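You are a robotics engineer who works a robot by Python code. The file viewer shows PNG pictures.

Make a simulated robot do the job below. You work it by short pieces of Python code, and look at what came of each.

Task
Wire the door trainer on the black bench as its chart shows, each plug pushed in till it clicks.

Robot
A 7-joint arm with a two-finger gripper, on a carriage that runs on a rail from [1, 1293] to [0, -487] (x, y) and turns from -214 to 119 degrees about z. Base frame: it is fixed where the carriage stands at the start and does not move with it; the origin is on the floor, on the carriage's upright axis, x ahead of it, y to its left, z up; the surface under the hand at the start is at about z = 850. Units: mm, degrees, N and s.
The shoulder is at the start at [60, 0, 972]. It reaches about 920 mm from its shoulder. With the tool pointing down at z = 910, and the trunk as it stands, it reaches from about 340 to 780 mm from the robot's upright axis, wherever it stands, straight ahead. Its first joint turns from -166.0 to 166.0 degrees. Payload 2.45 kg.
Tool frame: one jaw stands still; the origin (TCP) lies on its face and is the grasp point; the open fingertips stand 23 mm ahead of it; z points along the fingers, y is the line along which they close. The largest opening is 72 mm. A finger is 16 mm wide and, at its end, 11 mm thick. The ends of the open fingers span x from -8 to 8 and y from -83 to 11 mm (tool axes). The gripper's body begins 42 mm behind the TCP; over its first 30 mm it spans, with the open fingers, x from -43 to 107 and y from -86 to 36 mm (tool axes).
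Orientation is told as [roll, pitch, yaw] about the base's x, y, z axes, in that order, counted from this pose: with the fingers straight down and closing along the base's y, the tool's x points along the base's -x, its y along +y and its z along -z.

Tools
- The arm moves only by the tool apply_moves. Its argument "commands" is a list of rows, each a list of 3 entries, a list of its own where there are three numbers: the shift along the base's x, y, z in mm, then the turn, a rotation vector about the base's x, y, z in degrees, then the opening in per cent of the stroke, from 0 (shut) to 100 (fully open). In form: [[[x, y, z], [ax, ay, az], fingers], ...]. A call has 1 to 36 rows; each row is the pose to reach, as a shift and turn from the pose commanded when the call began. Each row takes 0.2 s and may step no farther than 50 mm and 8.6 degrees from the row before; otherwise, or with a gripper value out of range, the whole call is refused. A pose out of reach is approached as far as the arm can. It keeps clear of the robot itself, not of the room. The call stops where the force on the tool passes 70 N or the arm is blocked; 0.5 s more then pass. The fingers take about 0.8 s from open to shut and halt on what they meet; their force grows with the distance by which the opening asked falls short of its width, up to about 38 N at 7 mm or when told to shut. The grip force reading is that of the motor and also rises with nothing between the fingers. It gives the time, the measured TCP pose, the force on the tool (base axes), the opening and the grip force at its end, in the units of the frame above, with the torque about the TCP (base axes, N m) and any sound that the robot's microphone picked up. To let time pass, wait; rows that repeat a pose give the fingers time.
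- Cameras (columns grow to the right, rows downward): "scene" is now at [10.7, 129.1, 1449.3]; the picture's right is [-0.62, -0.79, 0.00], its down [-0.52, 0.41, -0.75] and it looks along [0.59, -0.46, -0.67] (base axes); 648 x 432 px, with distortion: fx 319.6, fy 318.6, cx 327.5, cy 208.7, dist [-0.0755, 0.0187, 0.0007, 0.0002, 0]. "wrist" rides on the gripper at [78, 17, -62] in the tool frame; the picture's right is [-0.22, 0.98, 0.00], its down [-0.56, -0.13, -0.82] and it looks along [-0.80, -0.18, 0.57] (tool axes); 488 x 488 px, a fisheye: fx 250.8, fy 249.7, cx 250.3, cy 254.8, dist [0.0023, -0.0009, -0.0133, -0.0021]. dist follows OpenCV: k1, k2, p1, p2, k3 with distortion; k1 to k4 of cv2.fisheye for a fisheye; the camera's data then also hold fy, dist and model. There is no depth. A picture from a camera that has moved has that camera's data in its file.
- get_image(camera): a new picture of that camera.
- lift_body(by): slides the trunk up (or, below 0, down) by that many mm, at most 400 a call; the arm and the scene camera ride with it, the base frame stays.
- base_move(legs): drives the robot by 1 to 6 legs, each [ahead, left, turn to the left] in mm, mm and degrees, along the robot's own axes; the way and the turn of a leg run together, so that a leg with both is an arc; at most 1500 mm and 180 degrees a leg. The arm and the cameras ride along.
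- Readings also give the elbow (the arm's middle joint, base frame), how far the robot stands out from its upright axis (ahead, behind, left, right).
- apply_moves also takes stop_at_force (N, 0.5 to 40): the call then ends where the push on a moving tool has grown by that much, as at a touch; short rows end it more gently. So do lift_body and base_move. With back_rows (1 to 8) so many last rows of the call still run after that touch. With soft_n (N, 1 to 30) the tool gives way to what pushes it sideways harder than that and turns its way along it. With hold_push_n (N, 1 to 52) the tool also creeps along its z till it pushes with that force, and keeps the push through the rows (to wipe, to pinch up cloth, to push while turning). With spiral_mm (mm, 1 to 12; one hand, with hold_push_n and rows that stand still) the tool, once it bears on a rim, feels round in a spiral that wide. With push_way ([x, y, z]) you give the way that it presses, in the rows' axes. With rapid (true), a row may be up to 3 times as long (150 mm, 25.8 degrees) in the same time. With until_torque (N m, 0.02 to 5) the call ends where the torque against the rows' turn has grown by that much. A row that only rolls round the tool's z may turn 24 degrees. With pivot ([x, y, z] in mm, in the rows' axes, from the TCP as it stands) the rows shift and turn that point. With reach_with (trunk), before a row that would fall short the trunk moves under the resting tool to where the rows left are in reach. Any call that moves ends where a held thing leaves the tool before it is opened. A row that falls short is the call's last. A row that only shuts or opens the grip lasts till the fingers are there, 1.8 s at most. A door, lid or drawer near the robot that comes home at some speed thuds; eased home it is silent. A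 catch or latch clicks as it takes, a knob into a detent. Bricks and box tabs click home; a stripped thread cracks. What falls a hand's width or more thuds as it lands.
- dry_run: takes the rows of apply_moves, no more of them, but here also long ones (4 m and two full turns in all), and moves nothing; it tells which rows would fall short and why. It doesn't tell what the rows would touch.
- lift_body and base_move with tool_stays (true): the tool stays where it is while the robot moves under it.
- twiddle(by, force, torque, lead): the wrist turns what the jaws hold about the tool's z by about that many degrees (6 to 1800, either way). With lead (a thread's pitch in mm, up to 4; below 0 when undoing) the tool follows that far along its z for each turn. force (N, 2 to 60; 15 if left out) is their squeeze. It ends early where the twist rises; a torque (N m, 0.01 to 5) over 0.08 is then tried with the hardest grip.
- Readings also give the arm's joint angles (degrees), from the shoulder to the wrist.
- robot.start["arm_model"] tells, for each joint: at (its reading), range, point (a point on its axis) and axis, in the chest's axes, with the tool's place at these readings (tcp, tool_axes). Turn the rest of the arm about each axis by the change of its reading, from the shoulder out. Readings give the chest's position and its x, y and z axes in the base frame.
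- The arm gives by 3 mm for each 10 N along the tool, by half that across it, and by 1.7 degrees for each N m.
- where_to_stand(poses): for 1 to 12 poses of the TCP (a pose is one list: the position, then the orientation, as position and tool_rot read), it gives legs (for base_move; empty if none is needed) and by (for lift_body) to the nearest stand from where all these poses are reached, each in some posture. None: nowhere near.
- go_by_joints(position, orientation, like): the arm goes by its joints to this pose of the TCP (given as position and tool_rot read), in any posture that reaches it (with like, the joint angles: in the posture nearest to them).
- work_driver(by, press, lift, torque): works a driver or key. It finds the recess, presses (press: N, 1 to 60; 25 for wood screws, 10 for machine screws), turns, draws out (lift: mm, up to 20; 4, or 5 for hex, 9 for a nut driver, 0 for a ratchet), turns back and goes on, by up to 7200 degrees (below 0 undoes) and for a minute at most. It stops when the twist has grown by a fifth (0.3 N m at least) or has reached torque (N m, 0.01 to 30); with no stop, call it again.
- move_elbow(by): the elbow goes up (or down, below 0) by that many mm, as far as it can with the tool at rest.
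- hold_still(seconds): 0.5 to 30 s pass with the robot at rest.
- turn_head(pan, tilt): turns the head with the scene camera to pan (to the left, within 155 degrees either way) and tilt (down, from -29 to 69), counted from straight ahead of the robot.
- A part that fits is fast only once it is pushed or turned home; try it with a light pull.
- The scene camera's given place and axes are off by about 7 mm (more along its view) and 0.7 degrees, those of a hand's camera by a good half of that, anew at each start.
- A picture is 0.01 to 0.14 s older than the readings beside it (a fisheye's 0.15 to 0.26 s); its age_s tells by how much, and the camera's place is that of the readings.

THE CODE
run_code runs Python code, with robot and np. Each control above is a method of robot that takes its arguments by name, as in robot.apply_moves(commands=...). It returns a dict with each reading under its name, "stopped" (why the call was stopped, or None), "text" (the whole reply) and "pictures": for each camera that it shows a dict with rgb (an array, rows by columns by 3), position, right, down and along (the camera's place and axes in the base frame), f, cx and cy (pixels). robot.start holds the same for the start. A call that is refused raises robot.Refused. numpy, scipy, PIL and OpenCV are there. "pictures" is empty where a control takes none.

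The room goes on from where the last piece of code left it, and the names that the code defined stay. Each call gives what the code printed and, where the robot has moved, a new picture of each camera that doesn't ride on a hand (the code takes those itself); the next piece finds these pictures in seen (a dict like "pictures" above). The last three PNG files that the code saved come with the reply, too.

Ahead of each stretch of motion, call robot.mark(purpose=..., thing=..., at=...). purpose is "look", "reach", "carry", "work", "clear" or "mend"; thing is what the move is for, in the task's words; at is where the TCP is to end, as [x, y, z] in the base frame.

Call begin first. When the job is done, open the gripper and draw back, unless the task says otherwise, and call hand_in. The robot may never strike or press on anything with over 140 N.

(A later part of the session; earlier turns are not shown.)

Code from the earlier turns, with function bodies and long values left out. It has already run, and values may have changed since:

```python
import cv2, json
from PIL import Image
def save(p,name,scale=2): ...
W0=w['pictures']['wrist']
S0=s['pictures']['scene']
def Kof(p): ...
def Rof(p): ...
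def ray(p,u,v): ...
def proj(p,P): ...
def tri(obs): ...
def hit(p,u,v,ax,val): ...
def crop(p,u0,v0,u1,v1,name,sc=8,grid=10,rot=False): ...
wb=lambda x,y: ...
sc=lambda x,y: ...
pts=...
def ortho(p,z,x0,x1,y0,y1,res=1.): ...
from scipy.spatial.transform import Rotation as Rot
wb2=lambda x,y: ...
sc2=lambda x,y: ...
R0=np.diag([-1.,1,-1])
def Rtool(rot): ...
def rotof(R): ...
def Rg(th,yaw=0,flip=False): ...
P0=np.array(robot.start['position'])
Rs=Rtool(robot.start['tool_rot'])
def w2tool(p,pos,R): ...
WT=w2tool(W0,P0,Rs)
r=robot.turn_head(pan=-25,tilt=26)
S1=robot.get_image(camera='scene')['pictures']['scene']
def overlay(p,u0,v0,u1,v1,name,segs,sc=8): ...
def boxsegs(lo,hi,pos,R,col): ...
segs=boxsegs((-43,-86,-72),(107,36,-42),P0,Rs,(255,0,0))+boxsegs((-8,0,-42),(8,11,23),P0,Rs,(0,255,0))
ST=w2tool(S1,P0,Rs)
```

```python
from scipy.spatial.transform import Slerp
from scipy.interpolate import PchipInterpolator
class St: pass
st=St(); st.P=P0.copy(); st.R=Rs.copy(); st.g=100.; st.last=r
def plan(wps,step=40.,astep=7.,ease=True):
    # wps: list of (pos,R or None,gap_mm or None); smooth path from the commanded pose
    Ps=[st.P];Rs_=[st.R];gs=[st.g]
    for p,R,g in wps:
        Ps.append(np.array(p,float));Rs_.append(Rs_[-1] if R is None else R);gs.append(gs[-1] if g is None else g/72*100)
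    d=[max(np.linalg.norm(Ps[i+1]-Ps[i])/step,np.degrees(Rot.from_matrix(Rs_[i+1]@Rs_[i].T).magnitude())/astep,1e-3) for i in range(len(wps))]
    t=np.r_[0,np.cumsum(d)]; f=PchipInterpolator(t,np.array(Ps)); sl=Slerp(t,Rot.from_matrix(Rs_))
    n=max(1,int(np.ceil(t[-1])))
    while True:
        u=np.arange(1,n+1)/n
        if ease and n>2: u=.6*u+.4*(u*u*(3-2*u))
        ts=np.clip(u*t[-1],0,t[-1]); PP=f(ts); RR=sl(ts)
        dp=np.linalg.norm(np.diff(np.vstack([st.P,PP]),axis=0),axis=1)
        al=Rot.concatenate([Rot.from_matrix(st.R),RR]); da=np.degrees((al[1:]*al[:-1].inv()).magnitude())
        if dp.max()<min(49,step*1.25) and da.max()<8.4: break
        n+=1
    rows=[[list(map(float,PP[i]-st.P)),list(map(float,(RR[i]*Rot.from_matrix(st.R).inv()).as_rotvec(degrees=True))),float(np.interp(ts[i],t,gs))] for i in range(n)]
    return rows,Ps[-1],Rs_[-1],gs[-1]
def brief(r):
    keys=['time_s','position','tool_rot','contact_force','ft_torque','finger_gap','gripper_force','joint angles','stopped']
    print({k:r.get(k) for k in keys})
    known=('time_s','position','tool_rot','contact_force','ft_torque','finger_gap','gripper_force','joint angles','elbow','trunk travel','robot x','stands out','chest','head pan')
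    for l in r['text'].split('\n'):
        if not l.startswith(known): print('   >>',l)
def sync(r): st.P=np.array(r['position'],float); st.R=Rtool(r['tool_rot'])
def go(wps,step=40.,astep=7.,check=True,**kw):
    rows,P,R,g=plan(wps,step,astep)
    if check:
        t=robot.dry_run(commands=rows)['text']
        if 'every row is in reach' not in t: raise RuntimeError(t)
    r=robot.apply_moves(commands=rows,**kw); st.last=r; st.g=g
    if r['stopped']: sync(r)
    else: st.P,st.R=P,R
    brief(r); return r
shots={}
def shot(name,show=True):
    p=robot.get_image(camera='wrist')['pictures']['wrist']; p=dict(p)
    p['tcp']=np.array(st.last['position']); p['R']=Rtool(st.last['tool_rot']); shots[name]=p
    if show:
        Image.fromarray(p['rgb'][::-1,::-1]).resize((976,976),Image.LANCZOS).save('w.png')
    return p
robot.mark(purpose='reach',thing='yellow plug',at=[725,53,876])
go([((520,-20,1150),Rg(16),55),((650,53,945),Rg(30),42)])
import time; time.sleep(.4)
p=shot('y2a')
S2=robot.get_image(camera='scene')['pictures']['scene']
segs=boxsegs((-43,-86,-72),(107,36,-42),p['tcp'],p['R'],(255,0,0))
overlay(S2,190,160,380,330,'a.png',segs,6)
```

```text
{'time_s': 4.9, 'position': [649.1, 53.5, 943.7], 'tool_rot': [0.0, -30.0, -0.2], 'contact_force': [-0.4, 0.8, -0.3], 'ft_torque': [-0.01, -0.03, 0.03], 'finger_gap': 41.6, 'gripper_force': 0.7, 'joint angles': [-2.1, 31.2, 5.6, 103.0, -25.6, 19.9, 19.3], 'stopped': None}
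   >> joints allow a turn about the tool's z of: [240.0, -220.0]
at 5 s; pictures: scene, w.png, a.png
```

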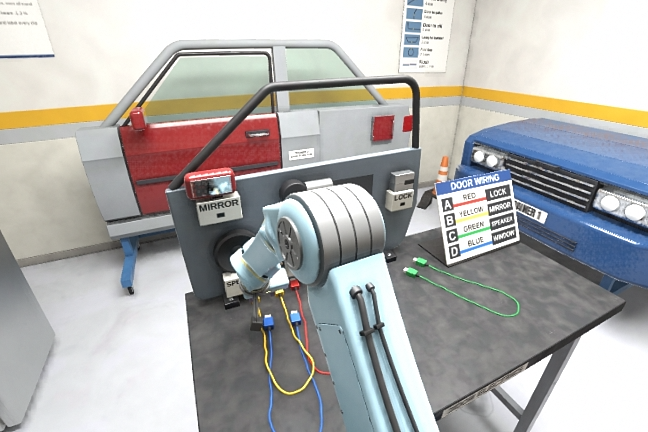

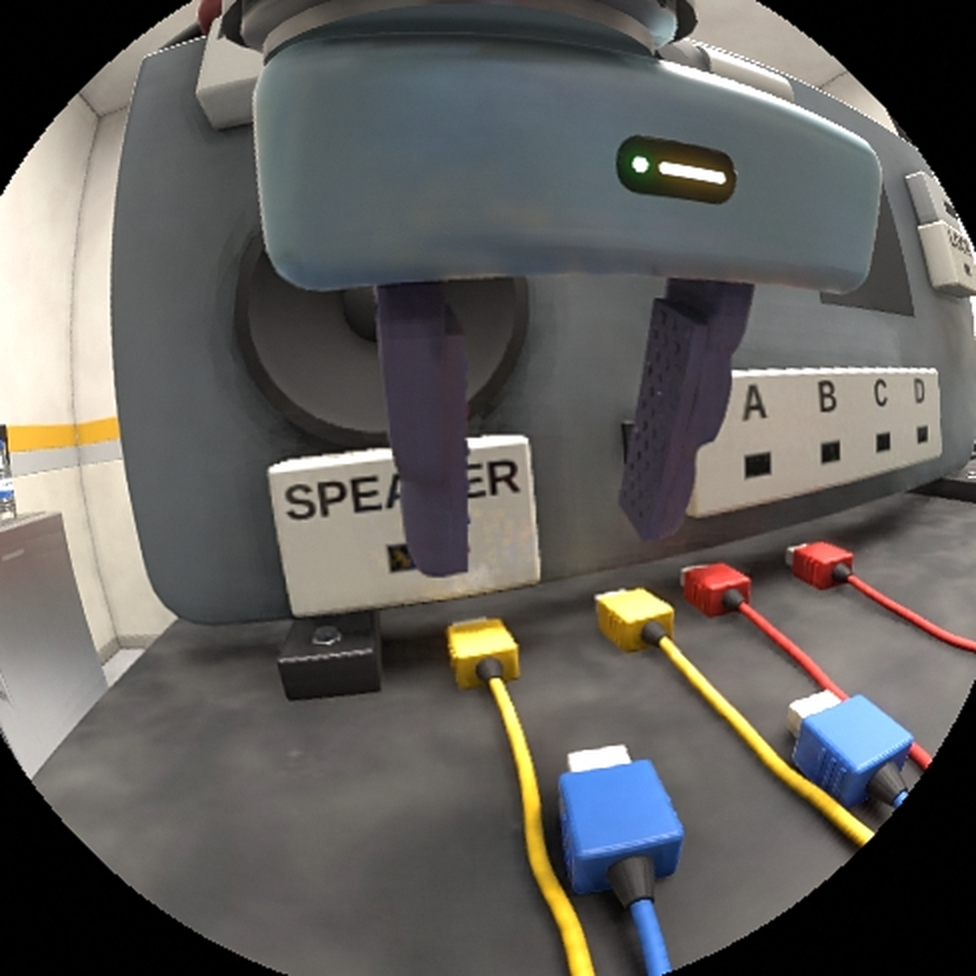

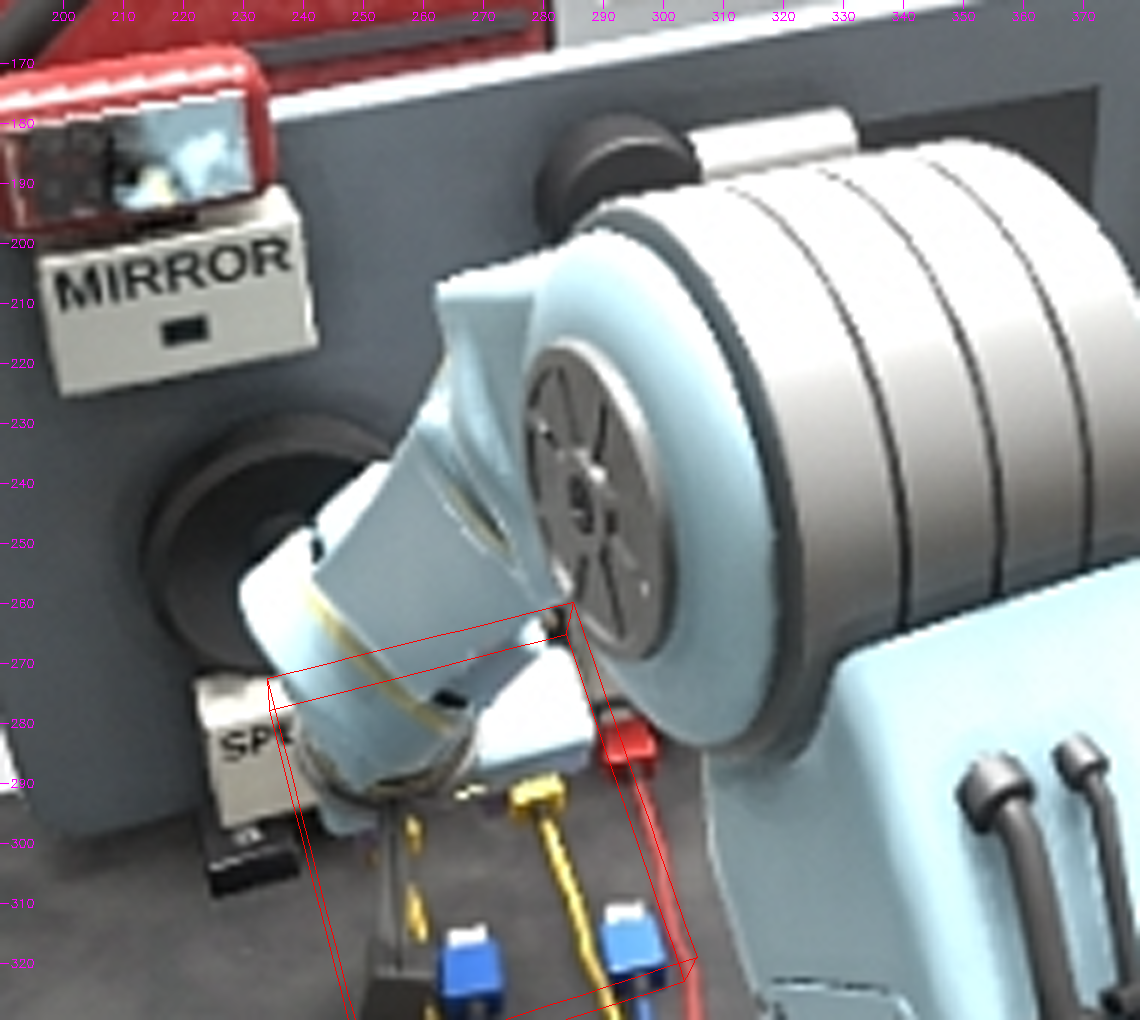

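```python
def virt(p,target,half,N=900):
    o=np.array(p['position'],float); a=np.array(target,float)-o; D=np.linalg.norm(a); a/=D
    rt=np.cross(a,[0,0,1.]); rt/=np.linalg.norm(rt); dn=np.cross(a,rt)
    f=N/2*D/half; c=(N-1)/2
    U,V=np.meshgrid(np.arange(N),np.arange(N))
    pts=o+a*f+(U-c)[...,None]*rt+(V-c)[...,None]*dn
    uv=proj(p,pts).astype(np.float32)
    im=cv2.remap(p['rgb'],uv[...,0],uv[...,1],cv2.INTER_CUBIC)
    return dict(rgb=im,position=o,right=rt,down=dn,along=a,f=f,fy=f,cx=c,cy=c,dist=np.zeros(5),model='radial',src=p)
def show(v,name,segs=(),ticks=True):
    im=v['rgb'].copy()
    for a,b,col in segs:
        xy=proj(v,np.array([a,b],float)); cv2.line(im,tuple((xy[0]*16).round().astype(int).tolist()),tuple((xy[1]*16).round().astype(int).tolist()),col,1,cv2.LINE_AA,4)
    if name: Image.fromarray(im).save(name)
    return im
p=shots['y2a']
va=virt(p,(632,25,860),40); show(va,'a.png')
vb=virt(p,(735,36,880),60); show(vb,'b.png')
vc=virt(p,(738,-160,905),100); show(vc,'c.png')
```

```text
at 5 s; pictures: a.png, b.png, c.png
```

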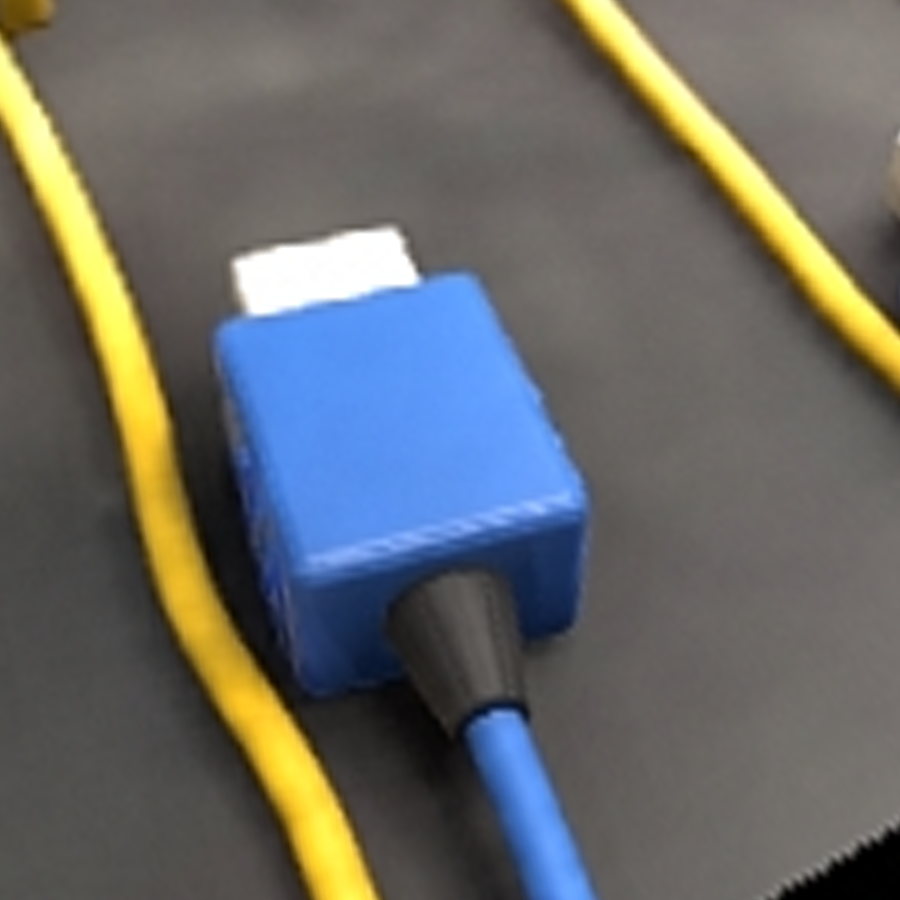

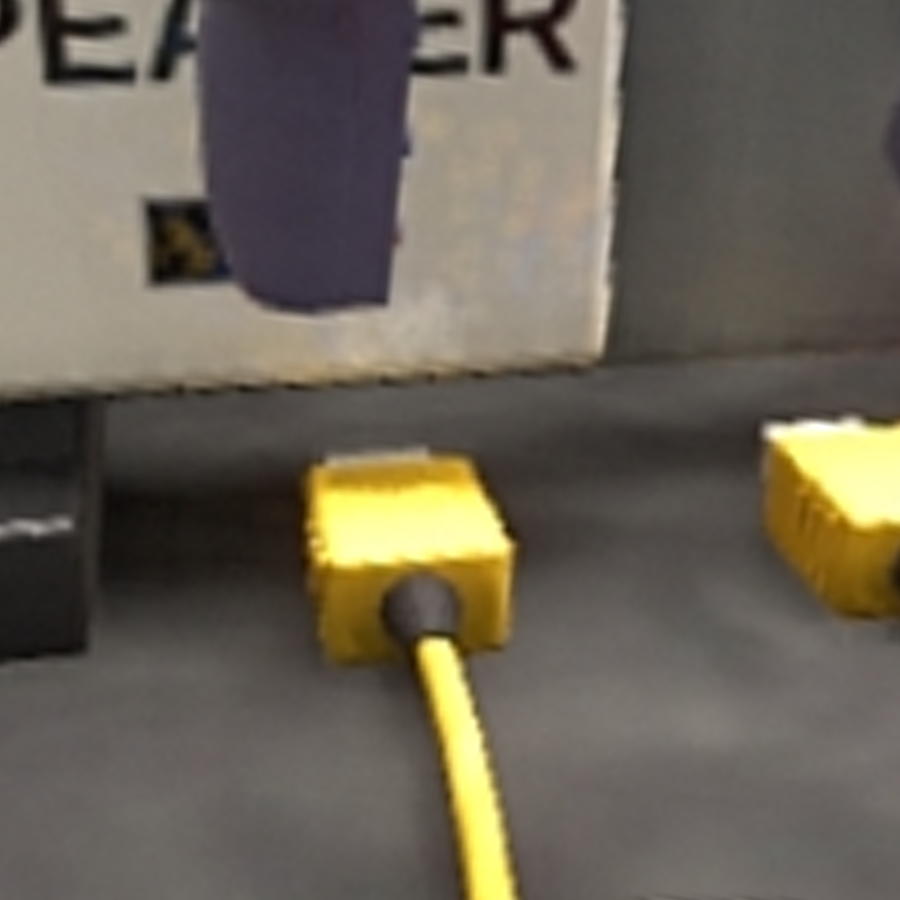

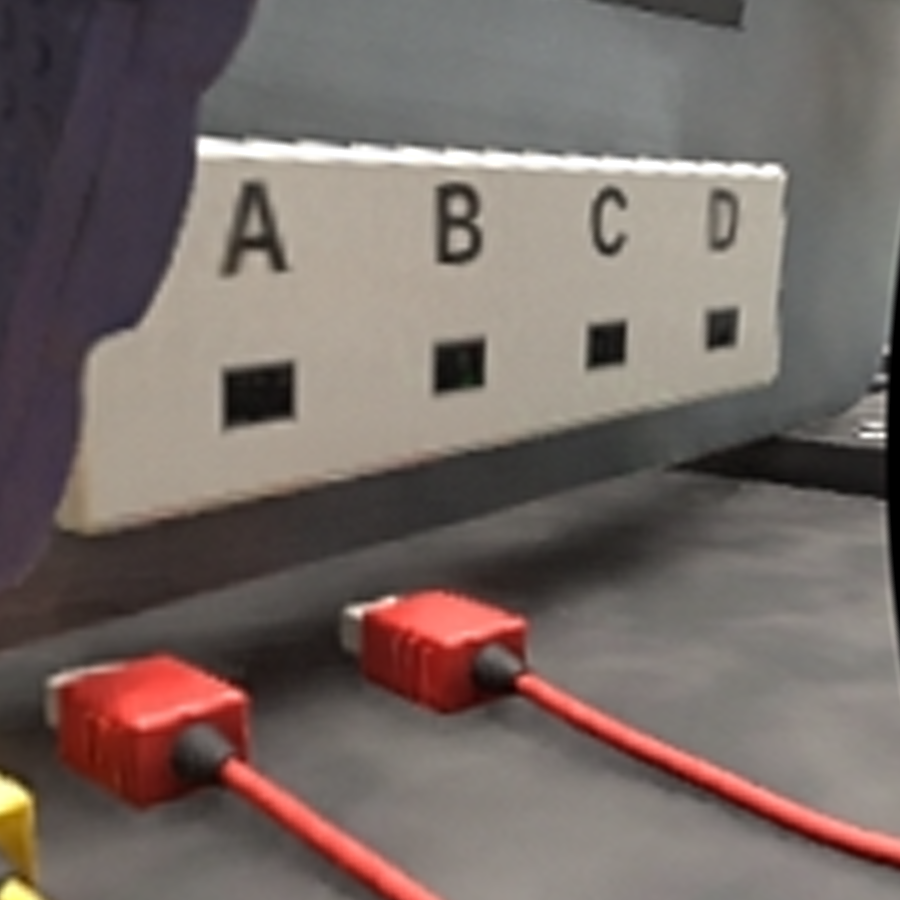

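```python
for k,(x,y) in dict(A=(259,395),B=(459,366),C=(607,344),D=(721,329)).items():
    P,e=tri([pts[k][0],(vc,x,y)]); print(k,P.round(1),np.round(e,1),hit(vc,x,y,0,738.6).round(1))
print('A corners',[hit(vc,x,y,0,738.6).round(1) for x,y in [(222,368),(296,361),(296,418),(222,429)]])
print('b2 top',tri([pts['b2'][0],(va,396,420)]))
print('y2 top',tri([pts['y2'][0],(vb,402,505)]))
for z in (864,866,868):
    print(z,[hit(va,x,y,2,z).round(1) for x,y in [(214,324),(475,270),(590,497),(298,580)]])
print('bottom',[hit(va,x,y,2,850).round(1) for x,y in [(308,700),(578,628)]])
print('nose',[hit(va,x,y,2,863).round(1) for x,y in [(231,259),(399,226)]])
print('y2',[hit(vb,x,y,2,866).round(1) for x,y in [(308,463),(470,455),(516,553),(325,567)]],[hit(vb,x,y,2,850).round(1) for x,y in [(327,665),(509,648)]])
print('spk',[hit(vb,x,y,0,738.6).round(1) for x,y in [(144,200),(147,285),(604,360)]])
print('finger',[hit(w2tool(vb,p['tcp'],p['R']),x,y,0,8).round(1) for x,y in [(388,303),(300,313),(405,150),(205,150)]])
```

```text
A [ 737.  -103.2  923.2] [0.8 0.8] [ 738.6 -103.8  923.5]
B [ 735.8 -161.   923.6] [0.3 0.3] [ 738.6 -164.1  923.2]
C [ 734.8 -219.   923.8] [0.1 0.1] [ 738.6 -224.9  923.1]
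D [ 734.4 -277.6  923.6] [0.4 0.4] [ 738.6 -286.2  922.5]
A corners [array([738.6, -94.8, 929.4]), array([ 738.6, -113.6,  929. ]), array([ 738.6, -113.3,  917.9]), array([738.6, -94.3, 918.2])]
b2 top (array([636.47760582,  27.4043756 , 860.07288316]), [0.808457338937156, 0.8084573389371603])
y2 top (array([743.54188163,  39.37903185, 866.84461934]), [2.1786100612194774, 2.1786100612193096])
864 [array([653.2,  38. , 864. ]), array([648. ,  13.2, 864. ]), array([618.4,  19.3, 864. ]), array([622.4,  44.2, 864. ])]
866 [array([651.1,  38.7, 866. ]), array([646. ,  14.4, 866. ]), array([616.9,  20.4, 866. ]), array([620.9,  44.7, 866. ])]
868 [array([649. ,  39.4, 868. ]), array([644. ,  15.6, 868. ]), array([615.5,  21.5, 868. ]), array([619.4,  45.3, 868. ])]
bottom [array([620.7,  45.2, 850. ]), array([615.8,  21.1, 850. ])]
nose [array([662.1,  32.5, 863. ]), array([658.6,  15.8, 863. ])]
y2 [array([766.1,  52.3, 866. ]), array([764.5,  27.2, 866. ]), array([730.5,  27.7, 866. ]), array([731.2,  53.5, 866. ])] [array([732.8,  53.6, 850. ]), array([732.7,  27.9, 850. ])]
spk [array([738.6,  73.4, 914.6]), array([738.6,  73.8, 903.9]), array([738.6,  14. , 889.9])]
finger [array([ 8. ,  3. , 12.8]), array([ 8. ,  8.9, 13.3]), array([ 8. ,  2.7, -0.7]), array([ 8. , 14.7, -1.4])]
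at 5 s; pictures: none, as the robot has not moved
```

```python
from scipy.optimize import least_squares
from scipy import ndimage as ndi
W0=dict(W0); W0['tcp']=P0; W0['R']=Rs; shots['W0']=W0
SOCK={'A':(737,-103.3,922),'B':(737,-161.2,922),'C':(737,-219.3,922),'D':(737,-277.6,922),'SPK':(737,61,908),'WIN':(737,-100,1072),'MIR':(737,90.6,1137),'LOCK':(737,-443,1060)}
def front(p,X,y0,z0,hy=25,hz=18,res=.2):
    ys=np.arange(y0+hy,y0-hy,-res); zs=np.arange(z0+hz,z0-hz,-res)
    Z,Y=np.meshgrid(zs,ys,indexing='ij'); uv=proj(p,np.stack([np.full_like(Y,X),Y,Z],-1)).astype(np.float32)
    return cv2.remap(p['rgb'],uv[...,0],uv[...,1],cv2.INTER_CUBIC),ys,zs
def findsock(p,P):
    im,ys,zs=front(p,*P)
    g=im.astype(float).mean(2); bg=np.percentile(g,70)
    cy,cx=g.shape[0]//2,g.shape[1]//2
    dk=np.percentile(g[cy-40:cy+40,cx-60:cx+60],10)
    m=ndi.binary_opening(ndi.binary_fill_holes(g<(bg+dk)/2),iterations=4); lab,n=ndi.label(m); best=None
    for i in range(1,n+1):
        mm=lab==i; a=mm.sum()*.04
        if mm[0].any() or mm[-1].any() or mm[:,0].any() or mm[:,-1].any(): continue
        if 130<a<300:
            r_,c_=ndi.center_of_mass(mm); d=np.hypot(r_-cy,c_-cx)
            if best is None or d<best[0]: best=(d,r_,c_,a,mm)
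    if best is None: return None,im
    _,r_,c_,a,mm=best
    Q=np.array([P[0],ys[0]-c_*.2,zs[0]-r_*.2]); im=im.copy()
    im[mm^ndi.binary_erosion(mm)]=(255,0,255)
    rr,cc=np.nonzero(mm)
    return dict(Q=Q,uv=proj(p,Q),a=a,w=cc.std()*.2*12**.5,h=rr.std()*.2*12**.5),im
scenes={'S0':S0,'S1':S1}
OBS=[];tiles=[]
for nm,keys in [('W0','A B C D SPK WIN MIR LOCK'),('y2a','A B C D'),('S0','A B C D SPK WIN MIR'),('S1','A B C D SPK WIN MIR LOCK')]:
    pp=shots.get(nm) or scenes[nm]; row=[]
    for k in keys.split():
        f,im=findsock(pp,SOCK[k]); row.append(im[::2,::2])
        if f: OBS.append((nm,k,f['uv'])); print(nm,k,f['Q'].round(1),round(f['w'],1),round(f['h'],1))
    while len(row)<8: row.append(np.zeros_like(row[0]))
    tiles.append(np.hstack(row))
Image.fromarray(np.vstack(tiles)).save('a.png')
print(w2tool(p,p['tcp'],p['R'])['position'],WT['position'])
```

```text
W0 A [ 737.  -103.5  923.2] 17.4 9.4
W0 B [ 737.  -161.1  922.5] 17.6 9.5
W0 C [ 737.  -219.5  921.9] 16.9 10.4
W0 D [ 737.  -278.1  921.3] 16.3 10.1
W0 SPK [737.   60.  909.7] 16.5 10.1
W0 WIN [ 737.   -99.6 1073.4] 16.8 9.6
W0 MIR [ 737.    90.3 1139.8] 16.8 10.1
W0 LOCK [ 737.  -442.6 1061. ] 16.5 9.9
y2a A [ 737.  -102.4  923.9] 17.8 10.5
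y2a B [ 737.  -162.3  923.6] 17.7 10.6
y2a C [ 737.  -222.2  923.3] 17.7 10.7
y2a D [ 737.  -283.3  922.9] 18.0 10.7
S0 A [ 737.  -102.9  920.8] 16.6 9.5
S0 B [ 737.  -160.7  920.8] 16.8 9.3
S0 C [ 737.  -218.9  920.7] 16.6 9.7
S0 D [ 737.  -277.3  920.5] 16.4 9.8
S0 SPK [737.   60.2 906.1] 16.3 9.8
S0 WIN [ 737.   -99.8 1070.1] 16.8 10.1
S0 MIR [ 737.    90.2 1135.1] 17.3 10.2
S1 A [ 737.  -100.4  922.4] 16.6 9.3
S1 B [ 737.  -158.7  922. ] 15.9 9.8
S1 C [ 737.  -217.   921.8] 16.3 9.4
S1 D [ 737.  -274.7  921.8] 16.3 9.6
S1 SPK [737.   62.  908.1] 16.8 9.2
S1 WIN [ 737.   -98.1 1071.3] 16.8 9.9
S1 MIR [ 737.    91.6 1136.5] 17.0 10.3
S1 LOCK [ 737.  -438.9 1060.4] 16.4 9.5
Traceback (most recent call last):
  File "code11", line 36, in <module>
    Image.fromarray(np.vstack(tiles)).save('a.png')
                    ~~~~~~~~~^^^^^^^
ValueError: all the input array dimensions except for the concatenation axis must match exactly, but along dimension 1, the array at index 0 has size 1001 and the array at index 1 has size 1005
at 5 s; pictures: none, as the robot has not moved
```

```python
def corr(p,d):
    q=dict(p); R=Rof(p); u,_,vt=np.linalg.svd(R); R=u@vt
    q['position']=np.array(p['position'],float)+R@d[:3]; R2=R@Rot.from_rotvec(d[3:6],degrees=True).as_matrix()
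    q['right'],q['down'],q['along']=R2.T; return q
cal=St(); cal.w=np.zeros(6); cal.s=np.zeros(6)
KEYS=list(SOCK)
def BA(verbose=True):
    names=sorted({o[0] for o in OBS})
    def unpack(x):
        dw,ds=x[:6],x[6:12]; a,b=x[12:14]; yz=x[14:30].reshape(8,2); e=x[30:].reshape(-1,6)
        S={k:np.array([a+b*(yz[i,0]+150)/1000,*yz[i]]) for i,k in enumerate(KEYS)}
        return dw,ds,S,e
    def res(x):
        dw,ds,S,e=unpack(x); out=[]
        cams={n:corr(shots[n],dw+e[i]) if n in shots else corr(scenes[n],ds+e[i]) for i,n in enumerate(names)}
        for n,k,uv in OBS: out+=list((proj(cams[n],S[k])-uv)/.2)
        out+=list(dw/[3,3,3,.35,.35,.35])+list(ds/[5,5,7,.5,.5,.5])+list((e/[.25,.25,.25,.06,.06,.06]).ravel())
        out+=[(S[k][2]-S['A'][2])/.05 for k in 'BCD']+[(S['A'][1]-2*S['B'][1]+S['C'][1])/.05,(S['B'][1]-2*S['C'][1]+S['D'][1])/.05]
        return np.array(out)
    x0=np.r_[cal.w,cal.s,737,0,np.array([SOCK[k][1:] for k in KEYS]).ravel(),np.zeros(6*len(names))]
    o=least_squares(res,x0,loss='soft_l1',f_scale=2.); dw,ds,S,e=unpack(o.x); cal.w,cal.s=dw,ds
    sd=np.sqrt(np.diag(np.linalg.inv(o.jac.T@o.jac)))
    for k in S: SOCK[k]=S[k]
    if verbose:
        print('wrist',dw.round(2),sd[:6].round(2),'scene',ds.round(2),'rms px',(np.sqrt(np.mean(o.fun[:2*len(OBS)]**2))*.2).round(2),'slope',o.x[13].round(1),sd[12:16].round(2))
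        print({k:v.round(1).tolist() for k,v in S.items()})
BA()
def C(n): return corr(shots[n],cal.w)
pc=C('y2a'); print(w2tool(pc,pc['tcp'],pc['R'])['position'])
def toolsegs(p,gap):
    return boxsegs((-8,0,-42),(8,11,23),p['tcp'],p['R'],(0,255,0))+boxsegs((-8,-gap-11,-42),(8,-gap,23),p['tcp'],p['R'],(0,255,0))
v=virt(pc,pc['tcp']+pc['R']@[0,-20,0],50,1000); show(v,'a.png',toolsegs(pc,41.6))
```

```text
wrist [-1.07 -1.93  0.34 -0.03  0.42 -0.17] [2.59 2.49 2.05 0.14 0.18 0.12] scene [ 0.74 -1.99 -5.47 -0.12 -0.1  -0.14] rms px 0.06 slope 3.4 [2.14 5.02 3.07 2.44]
{'A': [735.5, -99.4, 923.0], 'B': [735.3, -157.5, 923.0], 'C': [735.1, -215.5, 923.0], 'D': [734.9, -273.6, 923.0], 'SPK': [736.0, 63.9, 907.6], 'WIN': [735.5, -96.4, 1072.7], 'MIR': [736.1, 94.0, 1137.6], 'LOCK': [734.3, -436.4, 1063.0]}
[ 77.95200608  15.89047408 -61.33620916]
at 5 s; pictures: a.png
```

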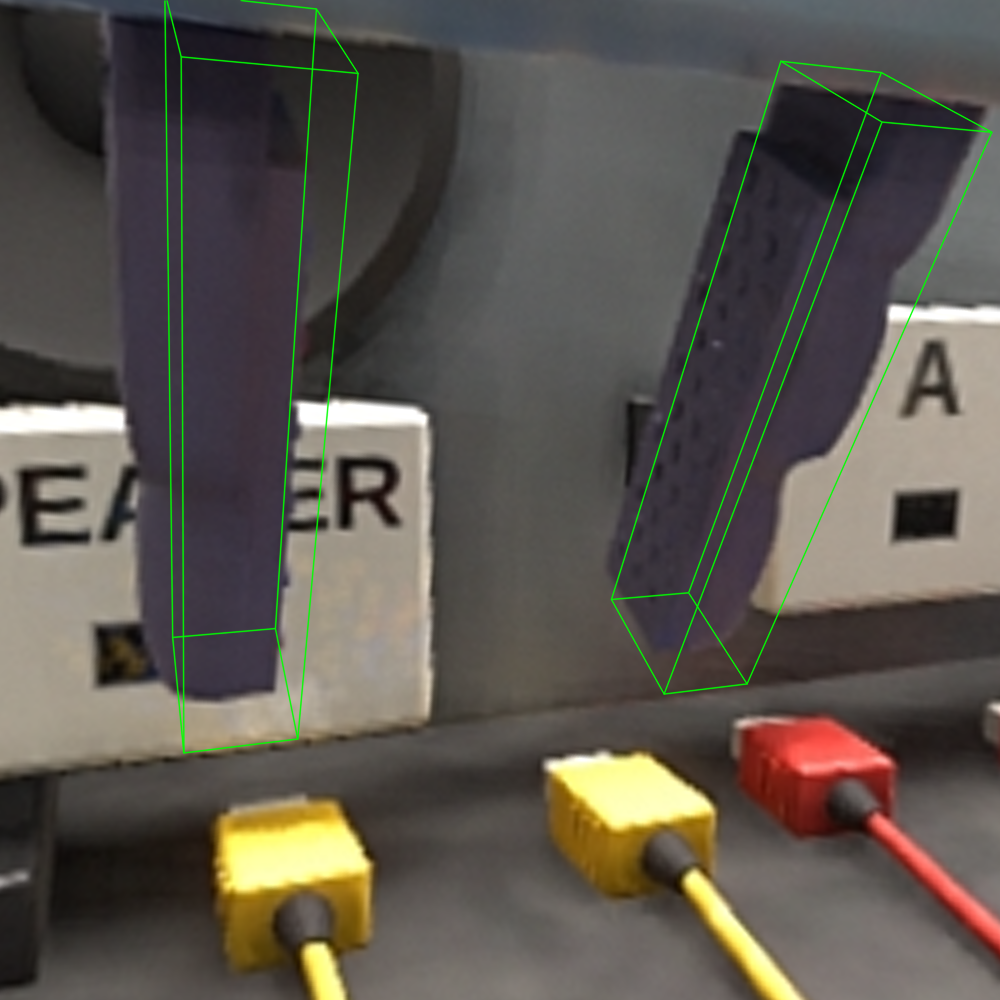

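```python
def toolview(name,tgt,half,N=700):
    q=C(name); Rf=Rg(30)
    t=w2tool(q,q['tcp'],q['R']); 
    for k in('position','right','down','along'): t[k]=Rf@t[k]
    v=virt(t,Rf@np.array(tgt,float),half,N)
    for k in('position','right','down','along'): v[k]=Rf.T@v[k]
    return v
f0=toolview('W0',(0,-75,15),20); f1=toolview('y2a',(0,-45,15),20); f2=toolview('W0',(0,4,12),20); f3=toolview('y2a',(0,4,12),20)
def gam(im): return (255*(im/255.)**.6).astype(np.uint8)
Image.fromarray(gam(np.hstack([f0['rgb'],f1['rgb']]))).save('a.png');Image.fromarray(gam(np.hstack([f2['rgb'],f3['rgb']]))).save('b.png')
```

```text
at 5 s; pictures: a.png, b.png
```

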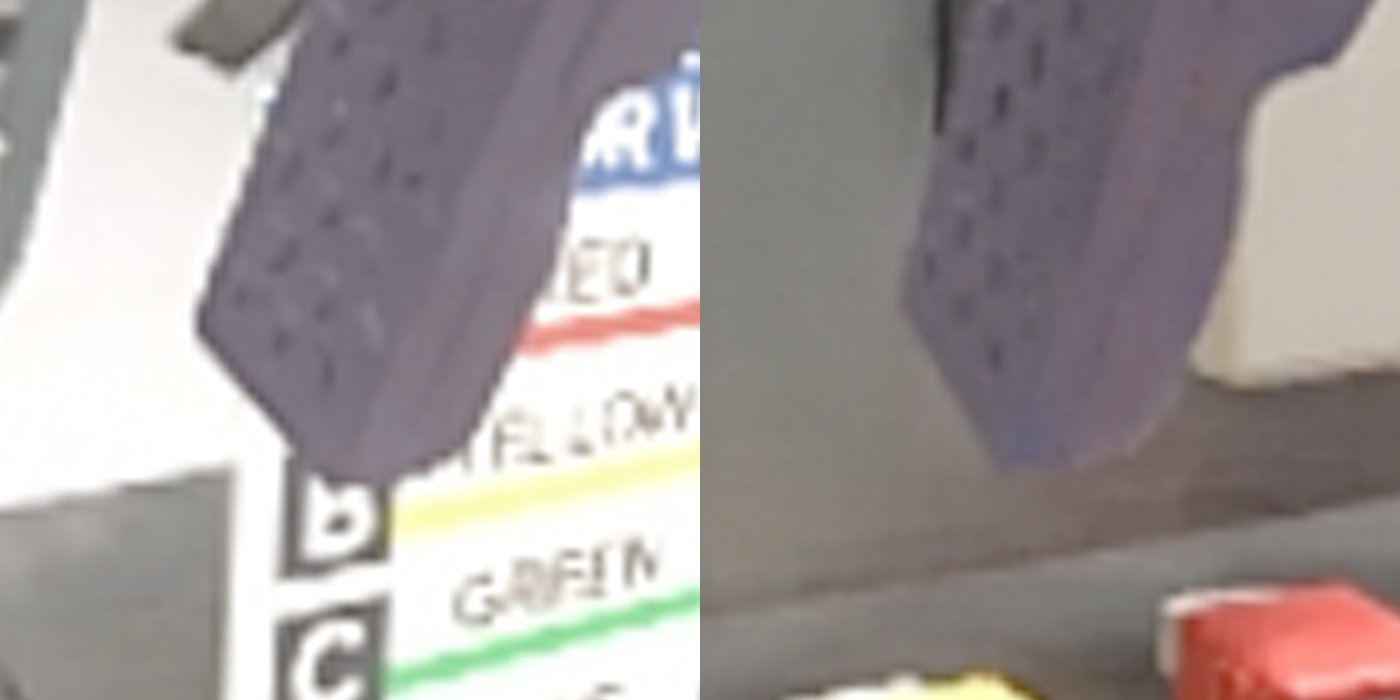

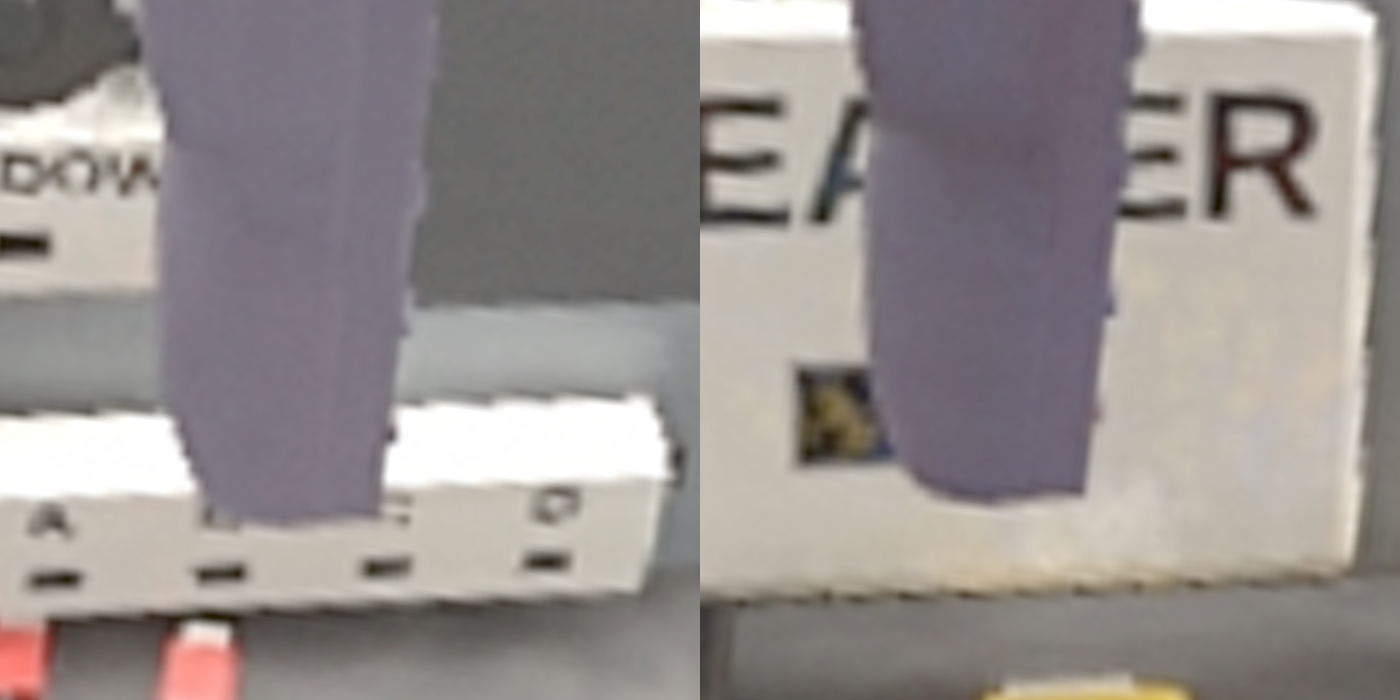

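```python
for n in ('W0','y2a'):
    q=shots[n]; t=w2tool(q,q['tcp'],q['R']); print(n,[np.round(t[k],4) for k in('position','right','down','along')])
q=robot.get_image(camera='wrist'); print(q['text'],q['taken'],{k:v for k,v in q['pictures']['wrist'].items() if k!='rgb'},shots['y2a']['position'])
ims=[cv2.resize(x['rgb'][185:245,240:300],None,fx=8,fy=8,interpolation=cv2.INTER_NEAREST) for x in (W0,shots['y2a'],q['pictures']['wrist'])]
Image.fromarray(gam(np.hstack(ims))).save('a.png')
for n,(a,b) in dict(far=((196,333),(900-700,303)),near=((335,484),(1003-700,471))).items():
    o0,d0=ray(f0,*a); o1,d1=ray(f1,*b); o0=o0+[0,72.1,0]; o1=o1+[0,41.6,0]
    A=sum(np.eye(3)-np.outer(d,d) for d in(d0,d1)); bb=sum((np.eye(3)-np.outer(d,d))@o for o,d in((o0,d0),(o1,d1)))
    X=np.linalg.solve(A,bb); print(n,X.round(1),np.linalg.norm(np.cross(X-o0,d0)))
print(hit(f3,1083-700,495,0,7),hit(f2,380,517,0,7))
```

```text
W0 [array([ 78.3904,  17.5   , -62.8369]), array([-2.179e-01,  9.760e-01, -3.000e-04]), array([-0.5604, -0.1254, -0.8186]), array([-0.7991, -0.1782,  0.5743])]
y2a [array([ 76.9083,  16.7575, -63.1092]), array([-2.149e-01,  9.766e-01, -6.000e-04]), array([-0.5612, -0.124 , -0.8183]), array([-0.7994, -0.1755,  0.5747])]
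taken  {'position': array([551. ,  70.6, 959.9]), 'right': array([0.1892, 0.9759, 0.108 ]), 'down': array([ 0.0764, -0.1243,  0.9893]), 'along': array([ 0.979 , -0.1789, -0.098 ]), 'f': 250.8, 'cx': 250.3, 'cy': 254.8, 'fy': 249.7, 'dist': array([ 0.0023, -0.0009, -0.0133, -0.0021]), 'model': 'fisheye', 'age_s': 0.173} [551.   70.6 959.9]
far [-7.7  2.  18.1] 0.6986426643278114
near [ 6.6  1.9 18. ] 0.46116933124858933
[ 7.          2.52651947 16.713696  ] [ 7.          2.58732261 18.55782563]
at 5 s; pictures: a.png
```

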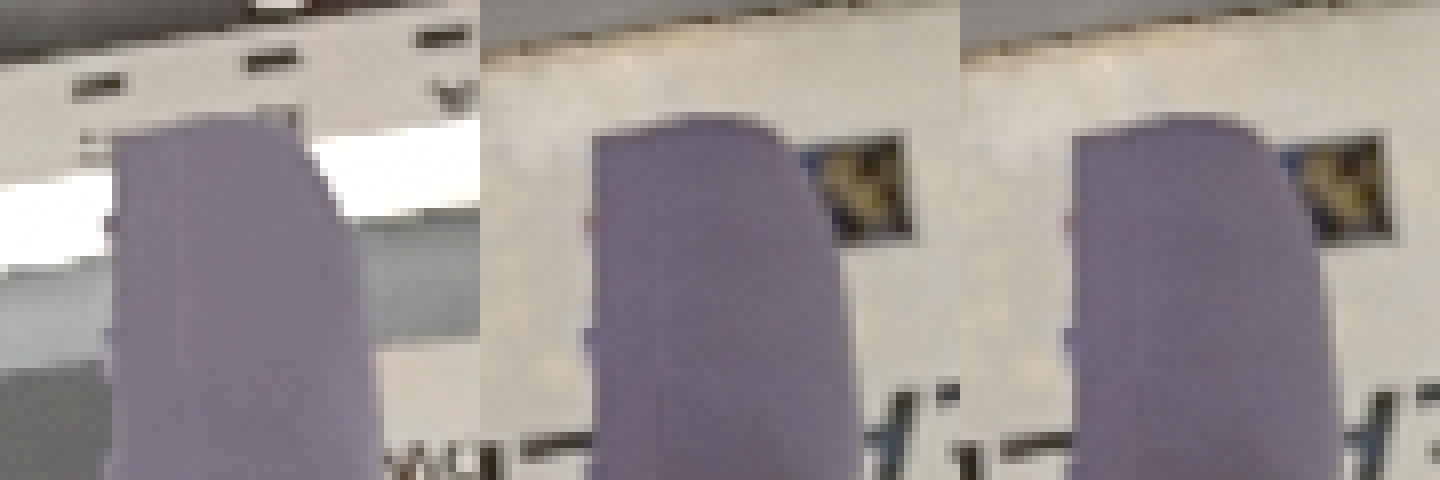

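```python
Mp=WT['position'].copy(); u,_,vt=np.linalg.svd(Rof(WT)); MR=u@vt
def settool(p):
    u,_,vt=np.linalg.svd(Rof(p)); p['R']=(u@vt)@MR.T; p['tcp']=p['position']-p['R']@Mp
for n in shots: settool(shots[n]); print(n,shots[n]['tcp'].round(1),rotof(shots[n]['R']).round(2))
def shot(name,show_=True,wait=.45):
    time.sleep(wait)
    p=dict(robot.get_image(camera='wrist')['pictures']['wrist']); settool(p); shots[name]=p; p['gap']=st.last['finger_gap']
    print(name,'tcp',p['tcp'].round(2),rotof(p['R']).round(2))
    if show_: Image.fromarray(p['rgb'][::-1,::-1]).resize((976,976),Image.LANCZOS).save('w.png')
    return p
# raw pixels of the fingertip corners
def rawuv(v,x,y):
    o,d=ray(v,x,y); return o,d
def topix(v,name,x,y,old):
    q=C(name); t=w2tool(q,*old); o,d=ray(v,x,y); return proj(t,o+100*d)
oldW=(P0,Rs); oldY=(np.array([649.1,53.5,943.7]),Rtool([0,-30,-.2]))
FING=[('far',72.1,topix(f0,'W0',196,333,oldW)),('far',41.6,topix(f1,'y2a',200,303,oldY)),('near',72.1,topix(f0,'W0',335,484,oldW)),('near',41.6,topix(f1,'y2a',303,471,oldY)),('near',0,topix(f3,'y2a',383,495,oldY))]
print(FING)
def WTc(): return corr(WT,cal.w)
for k in('far','near'):
    rs=[(ray(WTc(),*uv),g) for kk,g,uv in FING if kk==k]
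    A=sum(np.eye(3)-np.outer(d,d) for (o,d),g in rs); bb=sum((np.eye(3)-np.outer(d,d))@(o+[0,g,0]) for (o,d),g in rs)
    X=np.linalg.solve(A,bb); print(k,X.round(1),[np.linalg.norm(np.cross(X-o-[0,g,0],d)).round(2) for (o,d),g in rs])
```

```text
y2a [650.3  53.  944.7] [ -0.08 -29.98   0.  ]
W0 [ 375.1 -143.5 1369.9] [-0.  -0.1 -0. ]
[('far', 72.1, array([131.31256299, 243.94888331])), ('far', 41.6, array([178.13791496, 235.9696745 ])), ('near', 72.1, array([117.15578019, 228.69339067])), ('near', 41.6, array([165.57684533, 217.12297804])), ('near', 0, array([253.74374027, 201.64886977]))]
far [-7.4  1.8 18.8] [np.float64(0.07), np.float64(0.07)]
near [ 8.1  2.9 17.4] [np.float64(0.25), np.float64(0.28), np.float64(0.07)]
at 5 s; pictures: none, as the robot has not moved
```

```python
def BA(verbose=True):
    names=sorted({o[0] for o in OBS})
    def unpack(x):
        dw,ds=x[:6],x[6:12]; a,b=x[12:14]; yz=x[14:30].reshape(8,2); fg=x[30:33]; e=x[33:].reshape(-1,6)
        S={k:np.array([a+b*(yz[i,0]+150)/1000,*yz[i]]) for i,k in enumerate(KEYS)}
        return dw,ds,S,e,fg
    def res(x):
        dw,ds,S,e,fg=unpack(x); out=[]
        cams={n:corr(shots[n],dw+e[i]) if n in shots else corr(scenes[n],ds+e[i]) for i,n in enumerate(names)}
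        for n,k,uv in OBS: out+=list((proj(cams[n],S[k])-uv)/.2)
        t=corr(WT,dw)
        for k,g,uv in FING:
            X=np.array([fg[0]*(1 if k=='near' else -1),-g-fg[1] if g else fg[1],fg[2]]); out+=list((proj(t,X)-uv)/.6)
        out+=list((fg-[7.8,.2,21.3])/[.5,.4,1.5])
        out+=list(dw/[3,3,3,.35,.35,.35])+list(ds/[5,5,7,.5,.5,.5])+list((e/[.2,.2,.2,.05,.05,.05]).ravel())
        out+=[(S[k][2]-S['A'][2])/.05 for k in 'BCD']+[(S['A'][1]-2*S['B'][1]+S['C'][1])/.05,(S['B'][1]-2*S['C'][1]+S['D'][1])/.05]
        return np.array(out)
    x0=np.r_[cal.w,cal.s,737,0,np.array([SOCK[k][1:] for k in KEYS]).ravel(),7.8,.2,21,np.zeros(6*len(names))]
    o=least_squares(res,x0,loss='soft_l1',f_scale=2.); dw,ds,S,e,fg=unpack(o.x); cal.w,cal.s=dw,ds
    sd=np.sqrt(np.diag(np.linalg.inv(o.jac.T@o.jac)))
    for k in S: SOCK[k]=S[k]
    if verbose:
        print('wrist',dw.round(2),sd[:6].round(2),'scene',ds.round(2),'rms px',(np.sqrt(np.mean(o.fun[:2*len(OBS)]**2))*.2).round(2),'slope',o.x[13].round(1),sd[12:16].round(2),'fg',fg.round(1),'cam',WTc()['position'].round(1))
        print({k:v.round(1).tolist() for k,v in S.items()})
BA()
def rp(v,name,x,y):  # virtual pixel of an uncorrected view -> corrected observation
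    o,d=ray(v,x,y); return (C(name),*proj(v['src'],o+100*d))
W=lambda o:(C('W0'),o[1],o[2])
print('b2 top',tri([W(pts['b2'][0]),rp(va,'y2a',396,420)]))
print('y2 top',tri([W(pts['y2'][0]),rp(vb,'y2a',402,505)]))
for k in ('r1','r2','y1','y2','b1','b2','g1'):
    print(k,tri([W(pts[k][0]),(corr(S0,cal.s),*pts[k][1][1:])])[0].round(1))
for z in (864,866):
    print(z,[hit(*rp(va,'y2a',x,y),2,z).round(1) for x,y in [(214,324),(475,270),(590,497),(298,580)]],[hit(*rp(va,'y2a',x,y),2,z-16).round(1) for x,y in [(308,700),(578,628)]])
    print(z,[hit(*rp(vb,'y2a',x,y),2,z).round(1) for x,y in [(308,463),(470,455),(516,553),(325,567)]],[hit(*rp(vb,'y2a',x,y),2,z-16).round(1) for x,y in [(327,665),(509,648)]])
```

```text
wrist [-3.29 -3.4   1.38 -0.11  0.43 -0.16] [0.4  1.2  1.13 0.12 0.15 0.11] scene [ 1.73 -1.44 -4.02 -0.11 -0.06 -0.14] rms px 0.06 slope 3.2 [1.24 4.53 1.23 1.18] fg [ 7.2  0.5 20.5] cam [ 79.9  14.5 -59.3]
{'A': [736.0, -101.5, 921.4], 'B': [735.8, -159.7, 921.4], 'C': [735.6, -217.8, 921.4], 'D': [735.4, -275.9, 921.4], 'SPK': [736.5, 61.9, 906.0], 'WIN': [736.0, -98.5, 1071.2], 'MIR': [736.6, 92.1, 1136.1], 'LOCK': [734.9, -439.0, 1061.4]}
b2 top (array([632.88482353,  26.91354003, 861.54637284]), [0.9930775810039407, 0.9930775810039442])
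y2 top (array([739.69694836,  39.1587395 , 866.48910681]), [1.113742683536306, 1.113742683536185])
r1 [ 729.3 -151.4  872.4]
r2 [746.2 -83.7 867.1]
y1 [736.9 -31.8 867.6]
y2 [737.8  37.7 867.8]
b1 [617.2 -40.9 865. ]
b2 [630.5  26.2 864.9]
g1 [ 647.4 -436.2  866.2]
864 [array([650.4,  36.7, 864. ]), array([645.6,  12.7, 864. ]), array([616.9,  18.5, 864. ]), array([620.5,  42.4, 864. ])] [array([620.6,  42.7, 848. ]), array([616.,  19., 848.])]
864 [array([763.9,  50.9, 864. ]), array([762.7,  26.1, 864. ]), array([729. ,  26.4, 864. ]), array([729.4,  51.9, 864. ])] [array([731.4,  51.9, 848. ]), array([731.5,  26.5, 848. ])]
866 [array([648.2,  37.4, 866. ]), array([643.5,  13.9, 866. ]), array([615.5,  19.5, 866. ]), array([619.,  43., 866.])] [array([619.3,  43.2, 850. ]), array([614.8,  19.9, 850. ])]
866 [array([759.3,  51.2, 866. ]), array([758.1,  27. , 866. ]), array([725.1,  27.3, 866. ]), array([725.5,  52.2, 866. ])] [array([728.1,  52.1, 850. ]), array([728.2,  27.3, 850. ])]
at 5 s; pictures: none, as the robot has not moved
```

```python
robot.mark(purpose='reach',thing='yellow plug',at=[730,54.5,875])
go([((708,54.5,893),None,38)],step=25)
p=shot('y2b')
vb2=virt(C('y2b'),(735,38,862),30); show(vb2,'a.png')
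vc2=virt(C('y2b'),(735,-85,875),60); show(vc2,'b.png')
```

```text
{'time_s': 6.2, 'position': [709.0, 55.4, 893.2], 'tool_rot': [-0.1, -29.9, -0.2], 'contact_force': [0.9, -0.2, -0.4], 'ft_torque': [-0.02, 0.01, 0.01], 'finger_gap': 38.4, 'gripper_force': 0.1, 'joint angles': [-2.3, 42.2, 5.1, 91.7, -25.8, 20.3, 18.3], 'stopped': None}
   >> joints allow a turn about the tool's z of: [240.0, -220.0]
y2b tcp [709.23  53.76 893.26] [ -0.11 -29.86  -0.07]
at 6 s; pictures: scene, w.png, a.png, b.png
```

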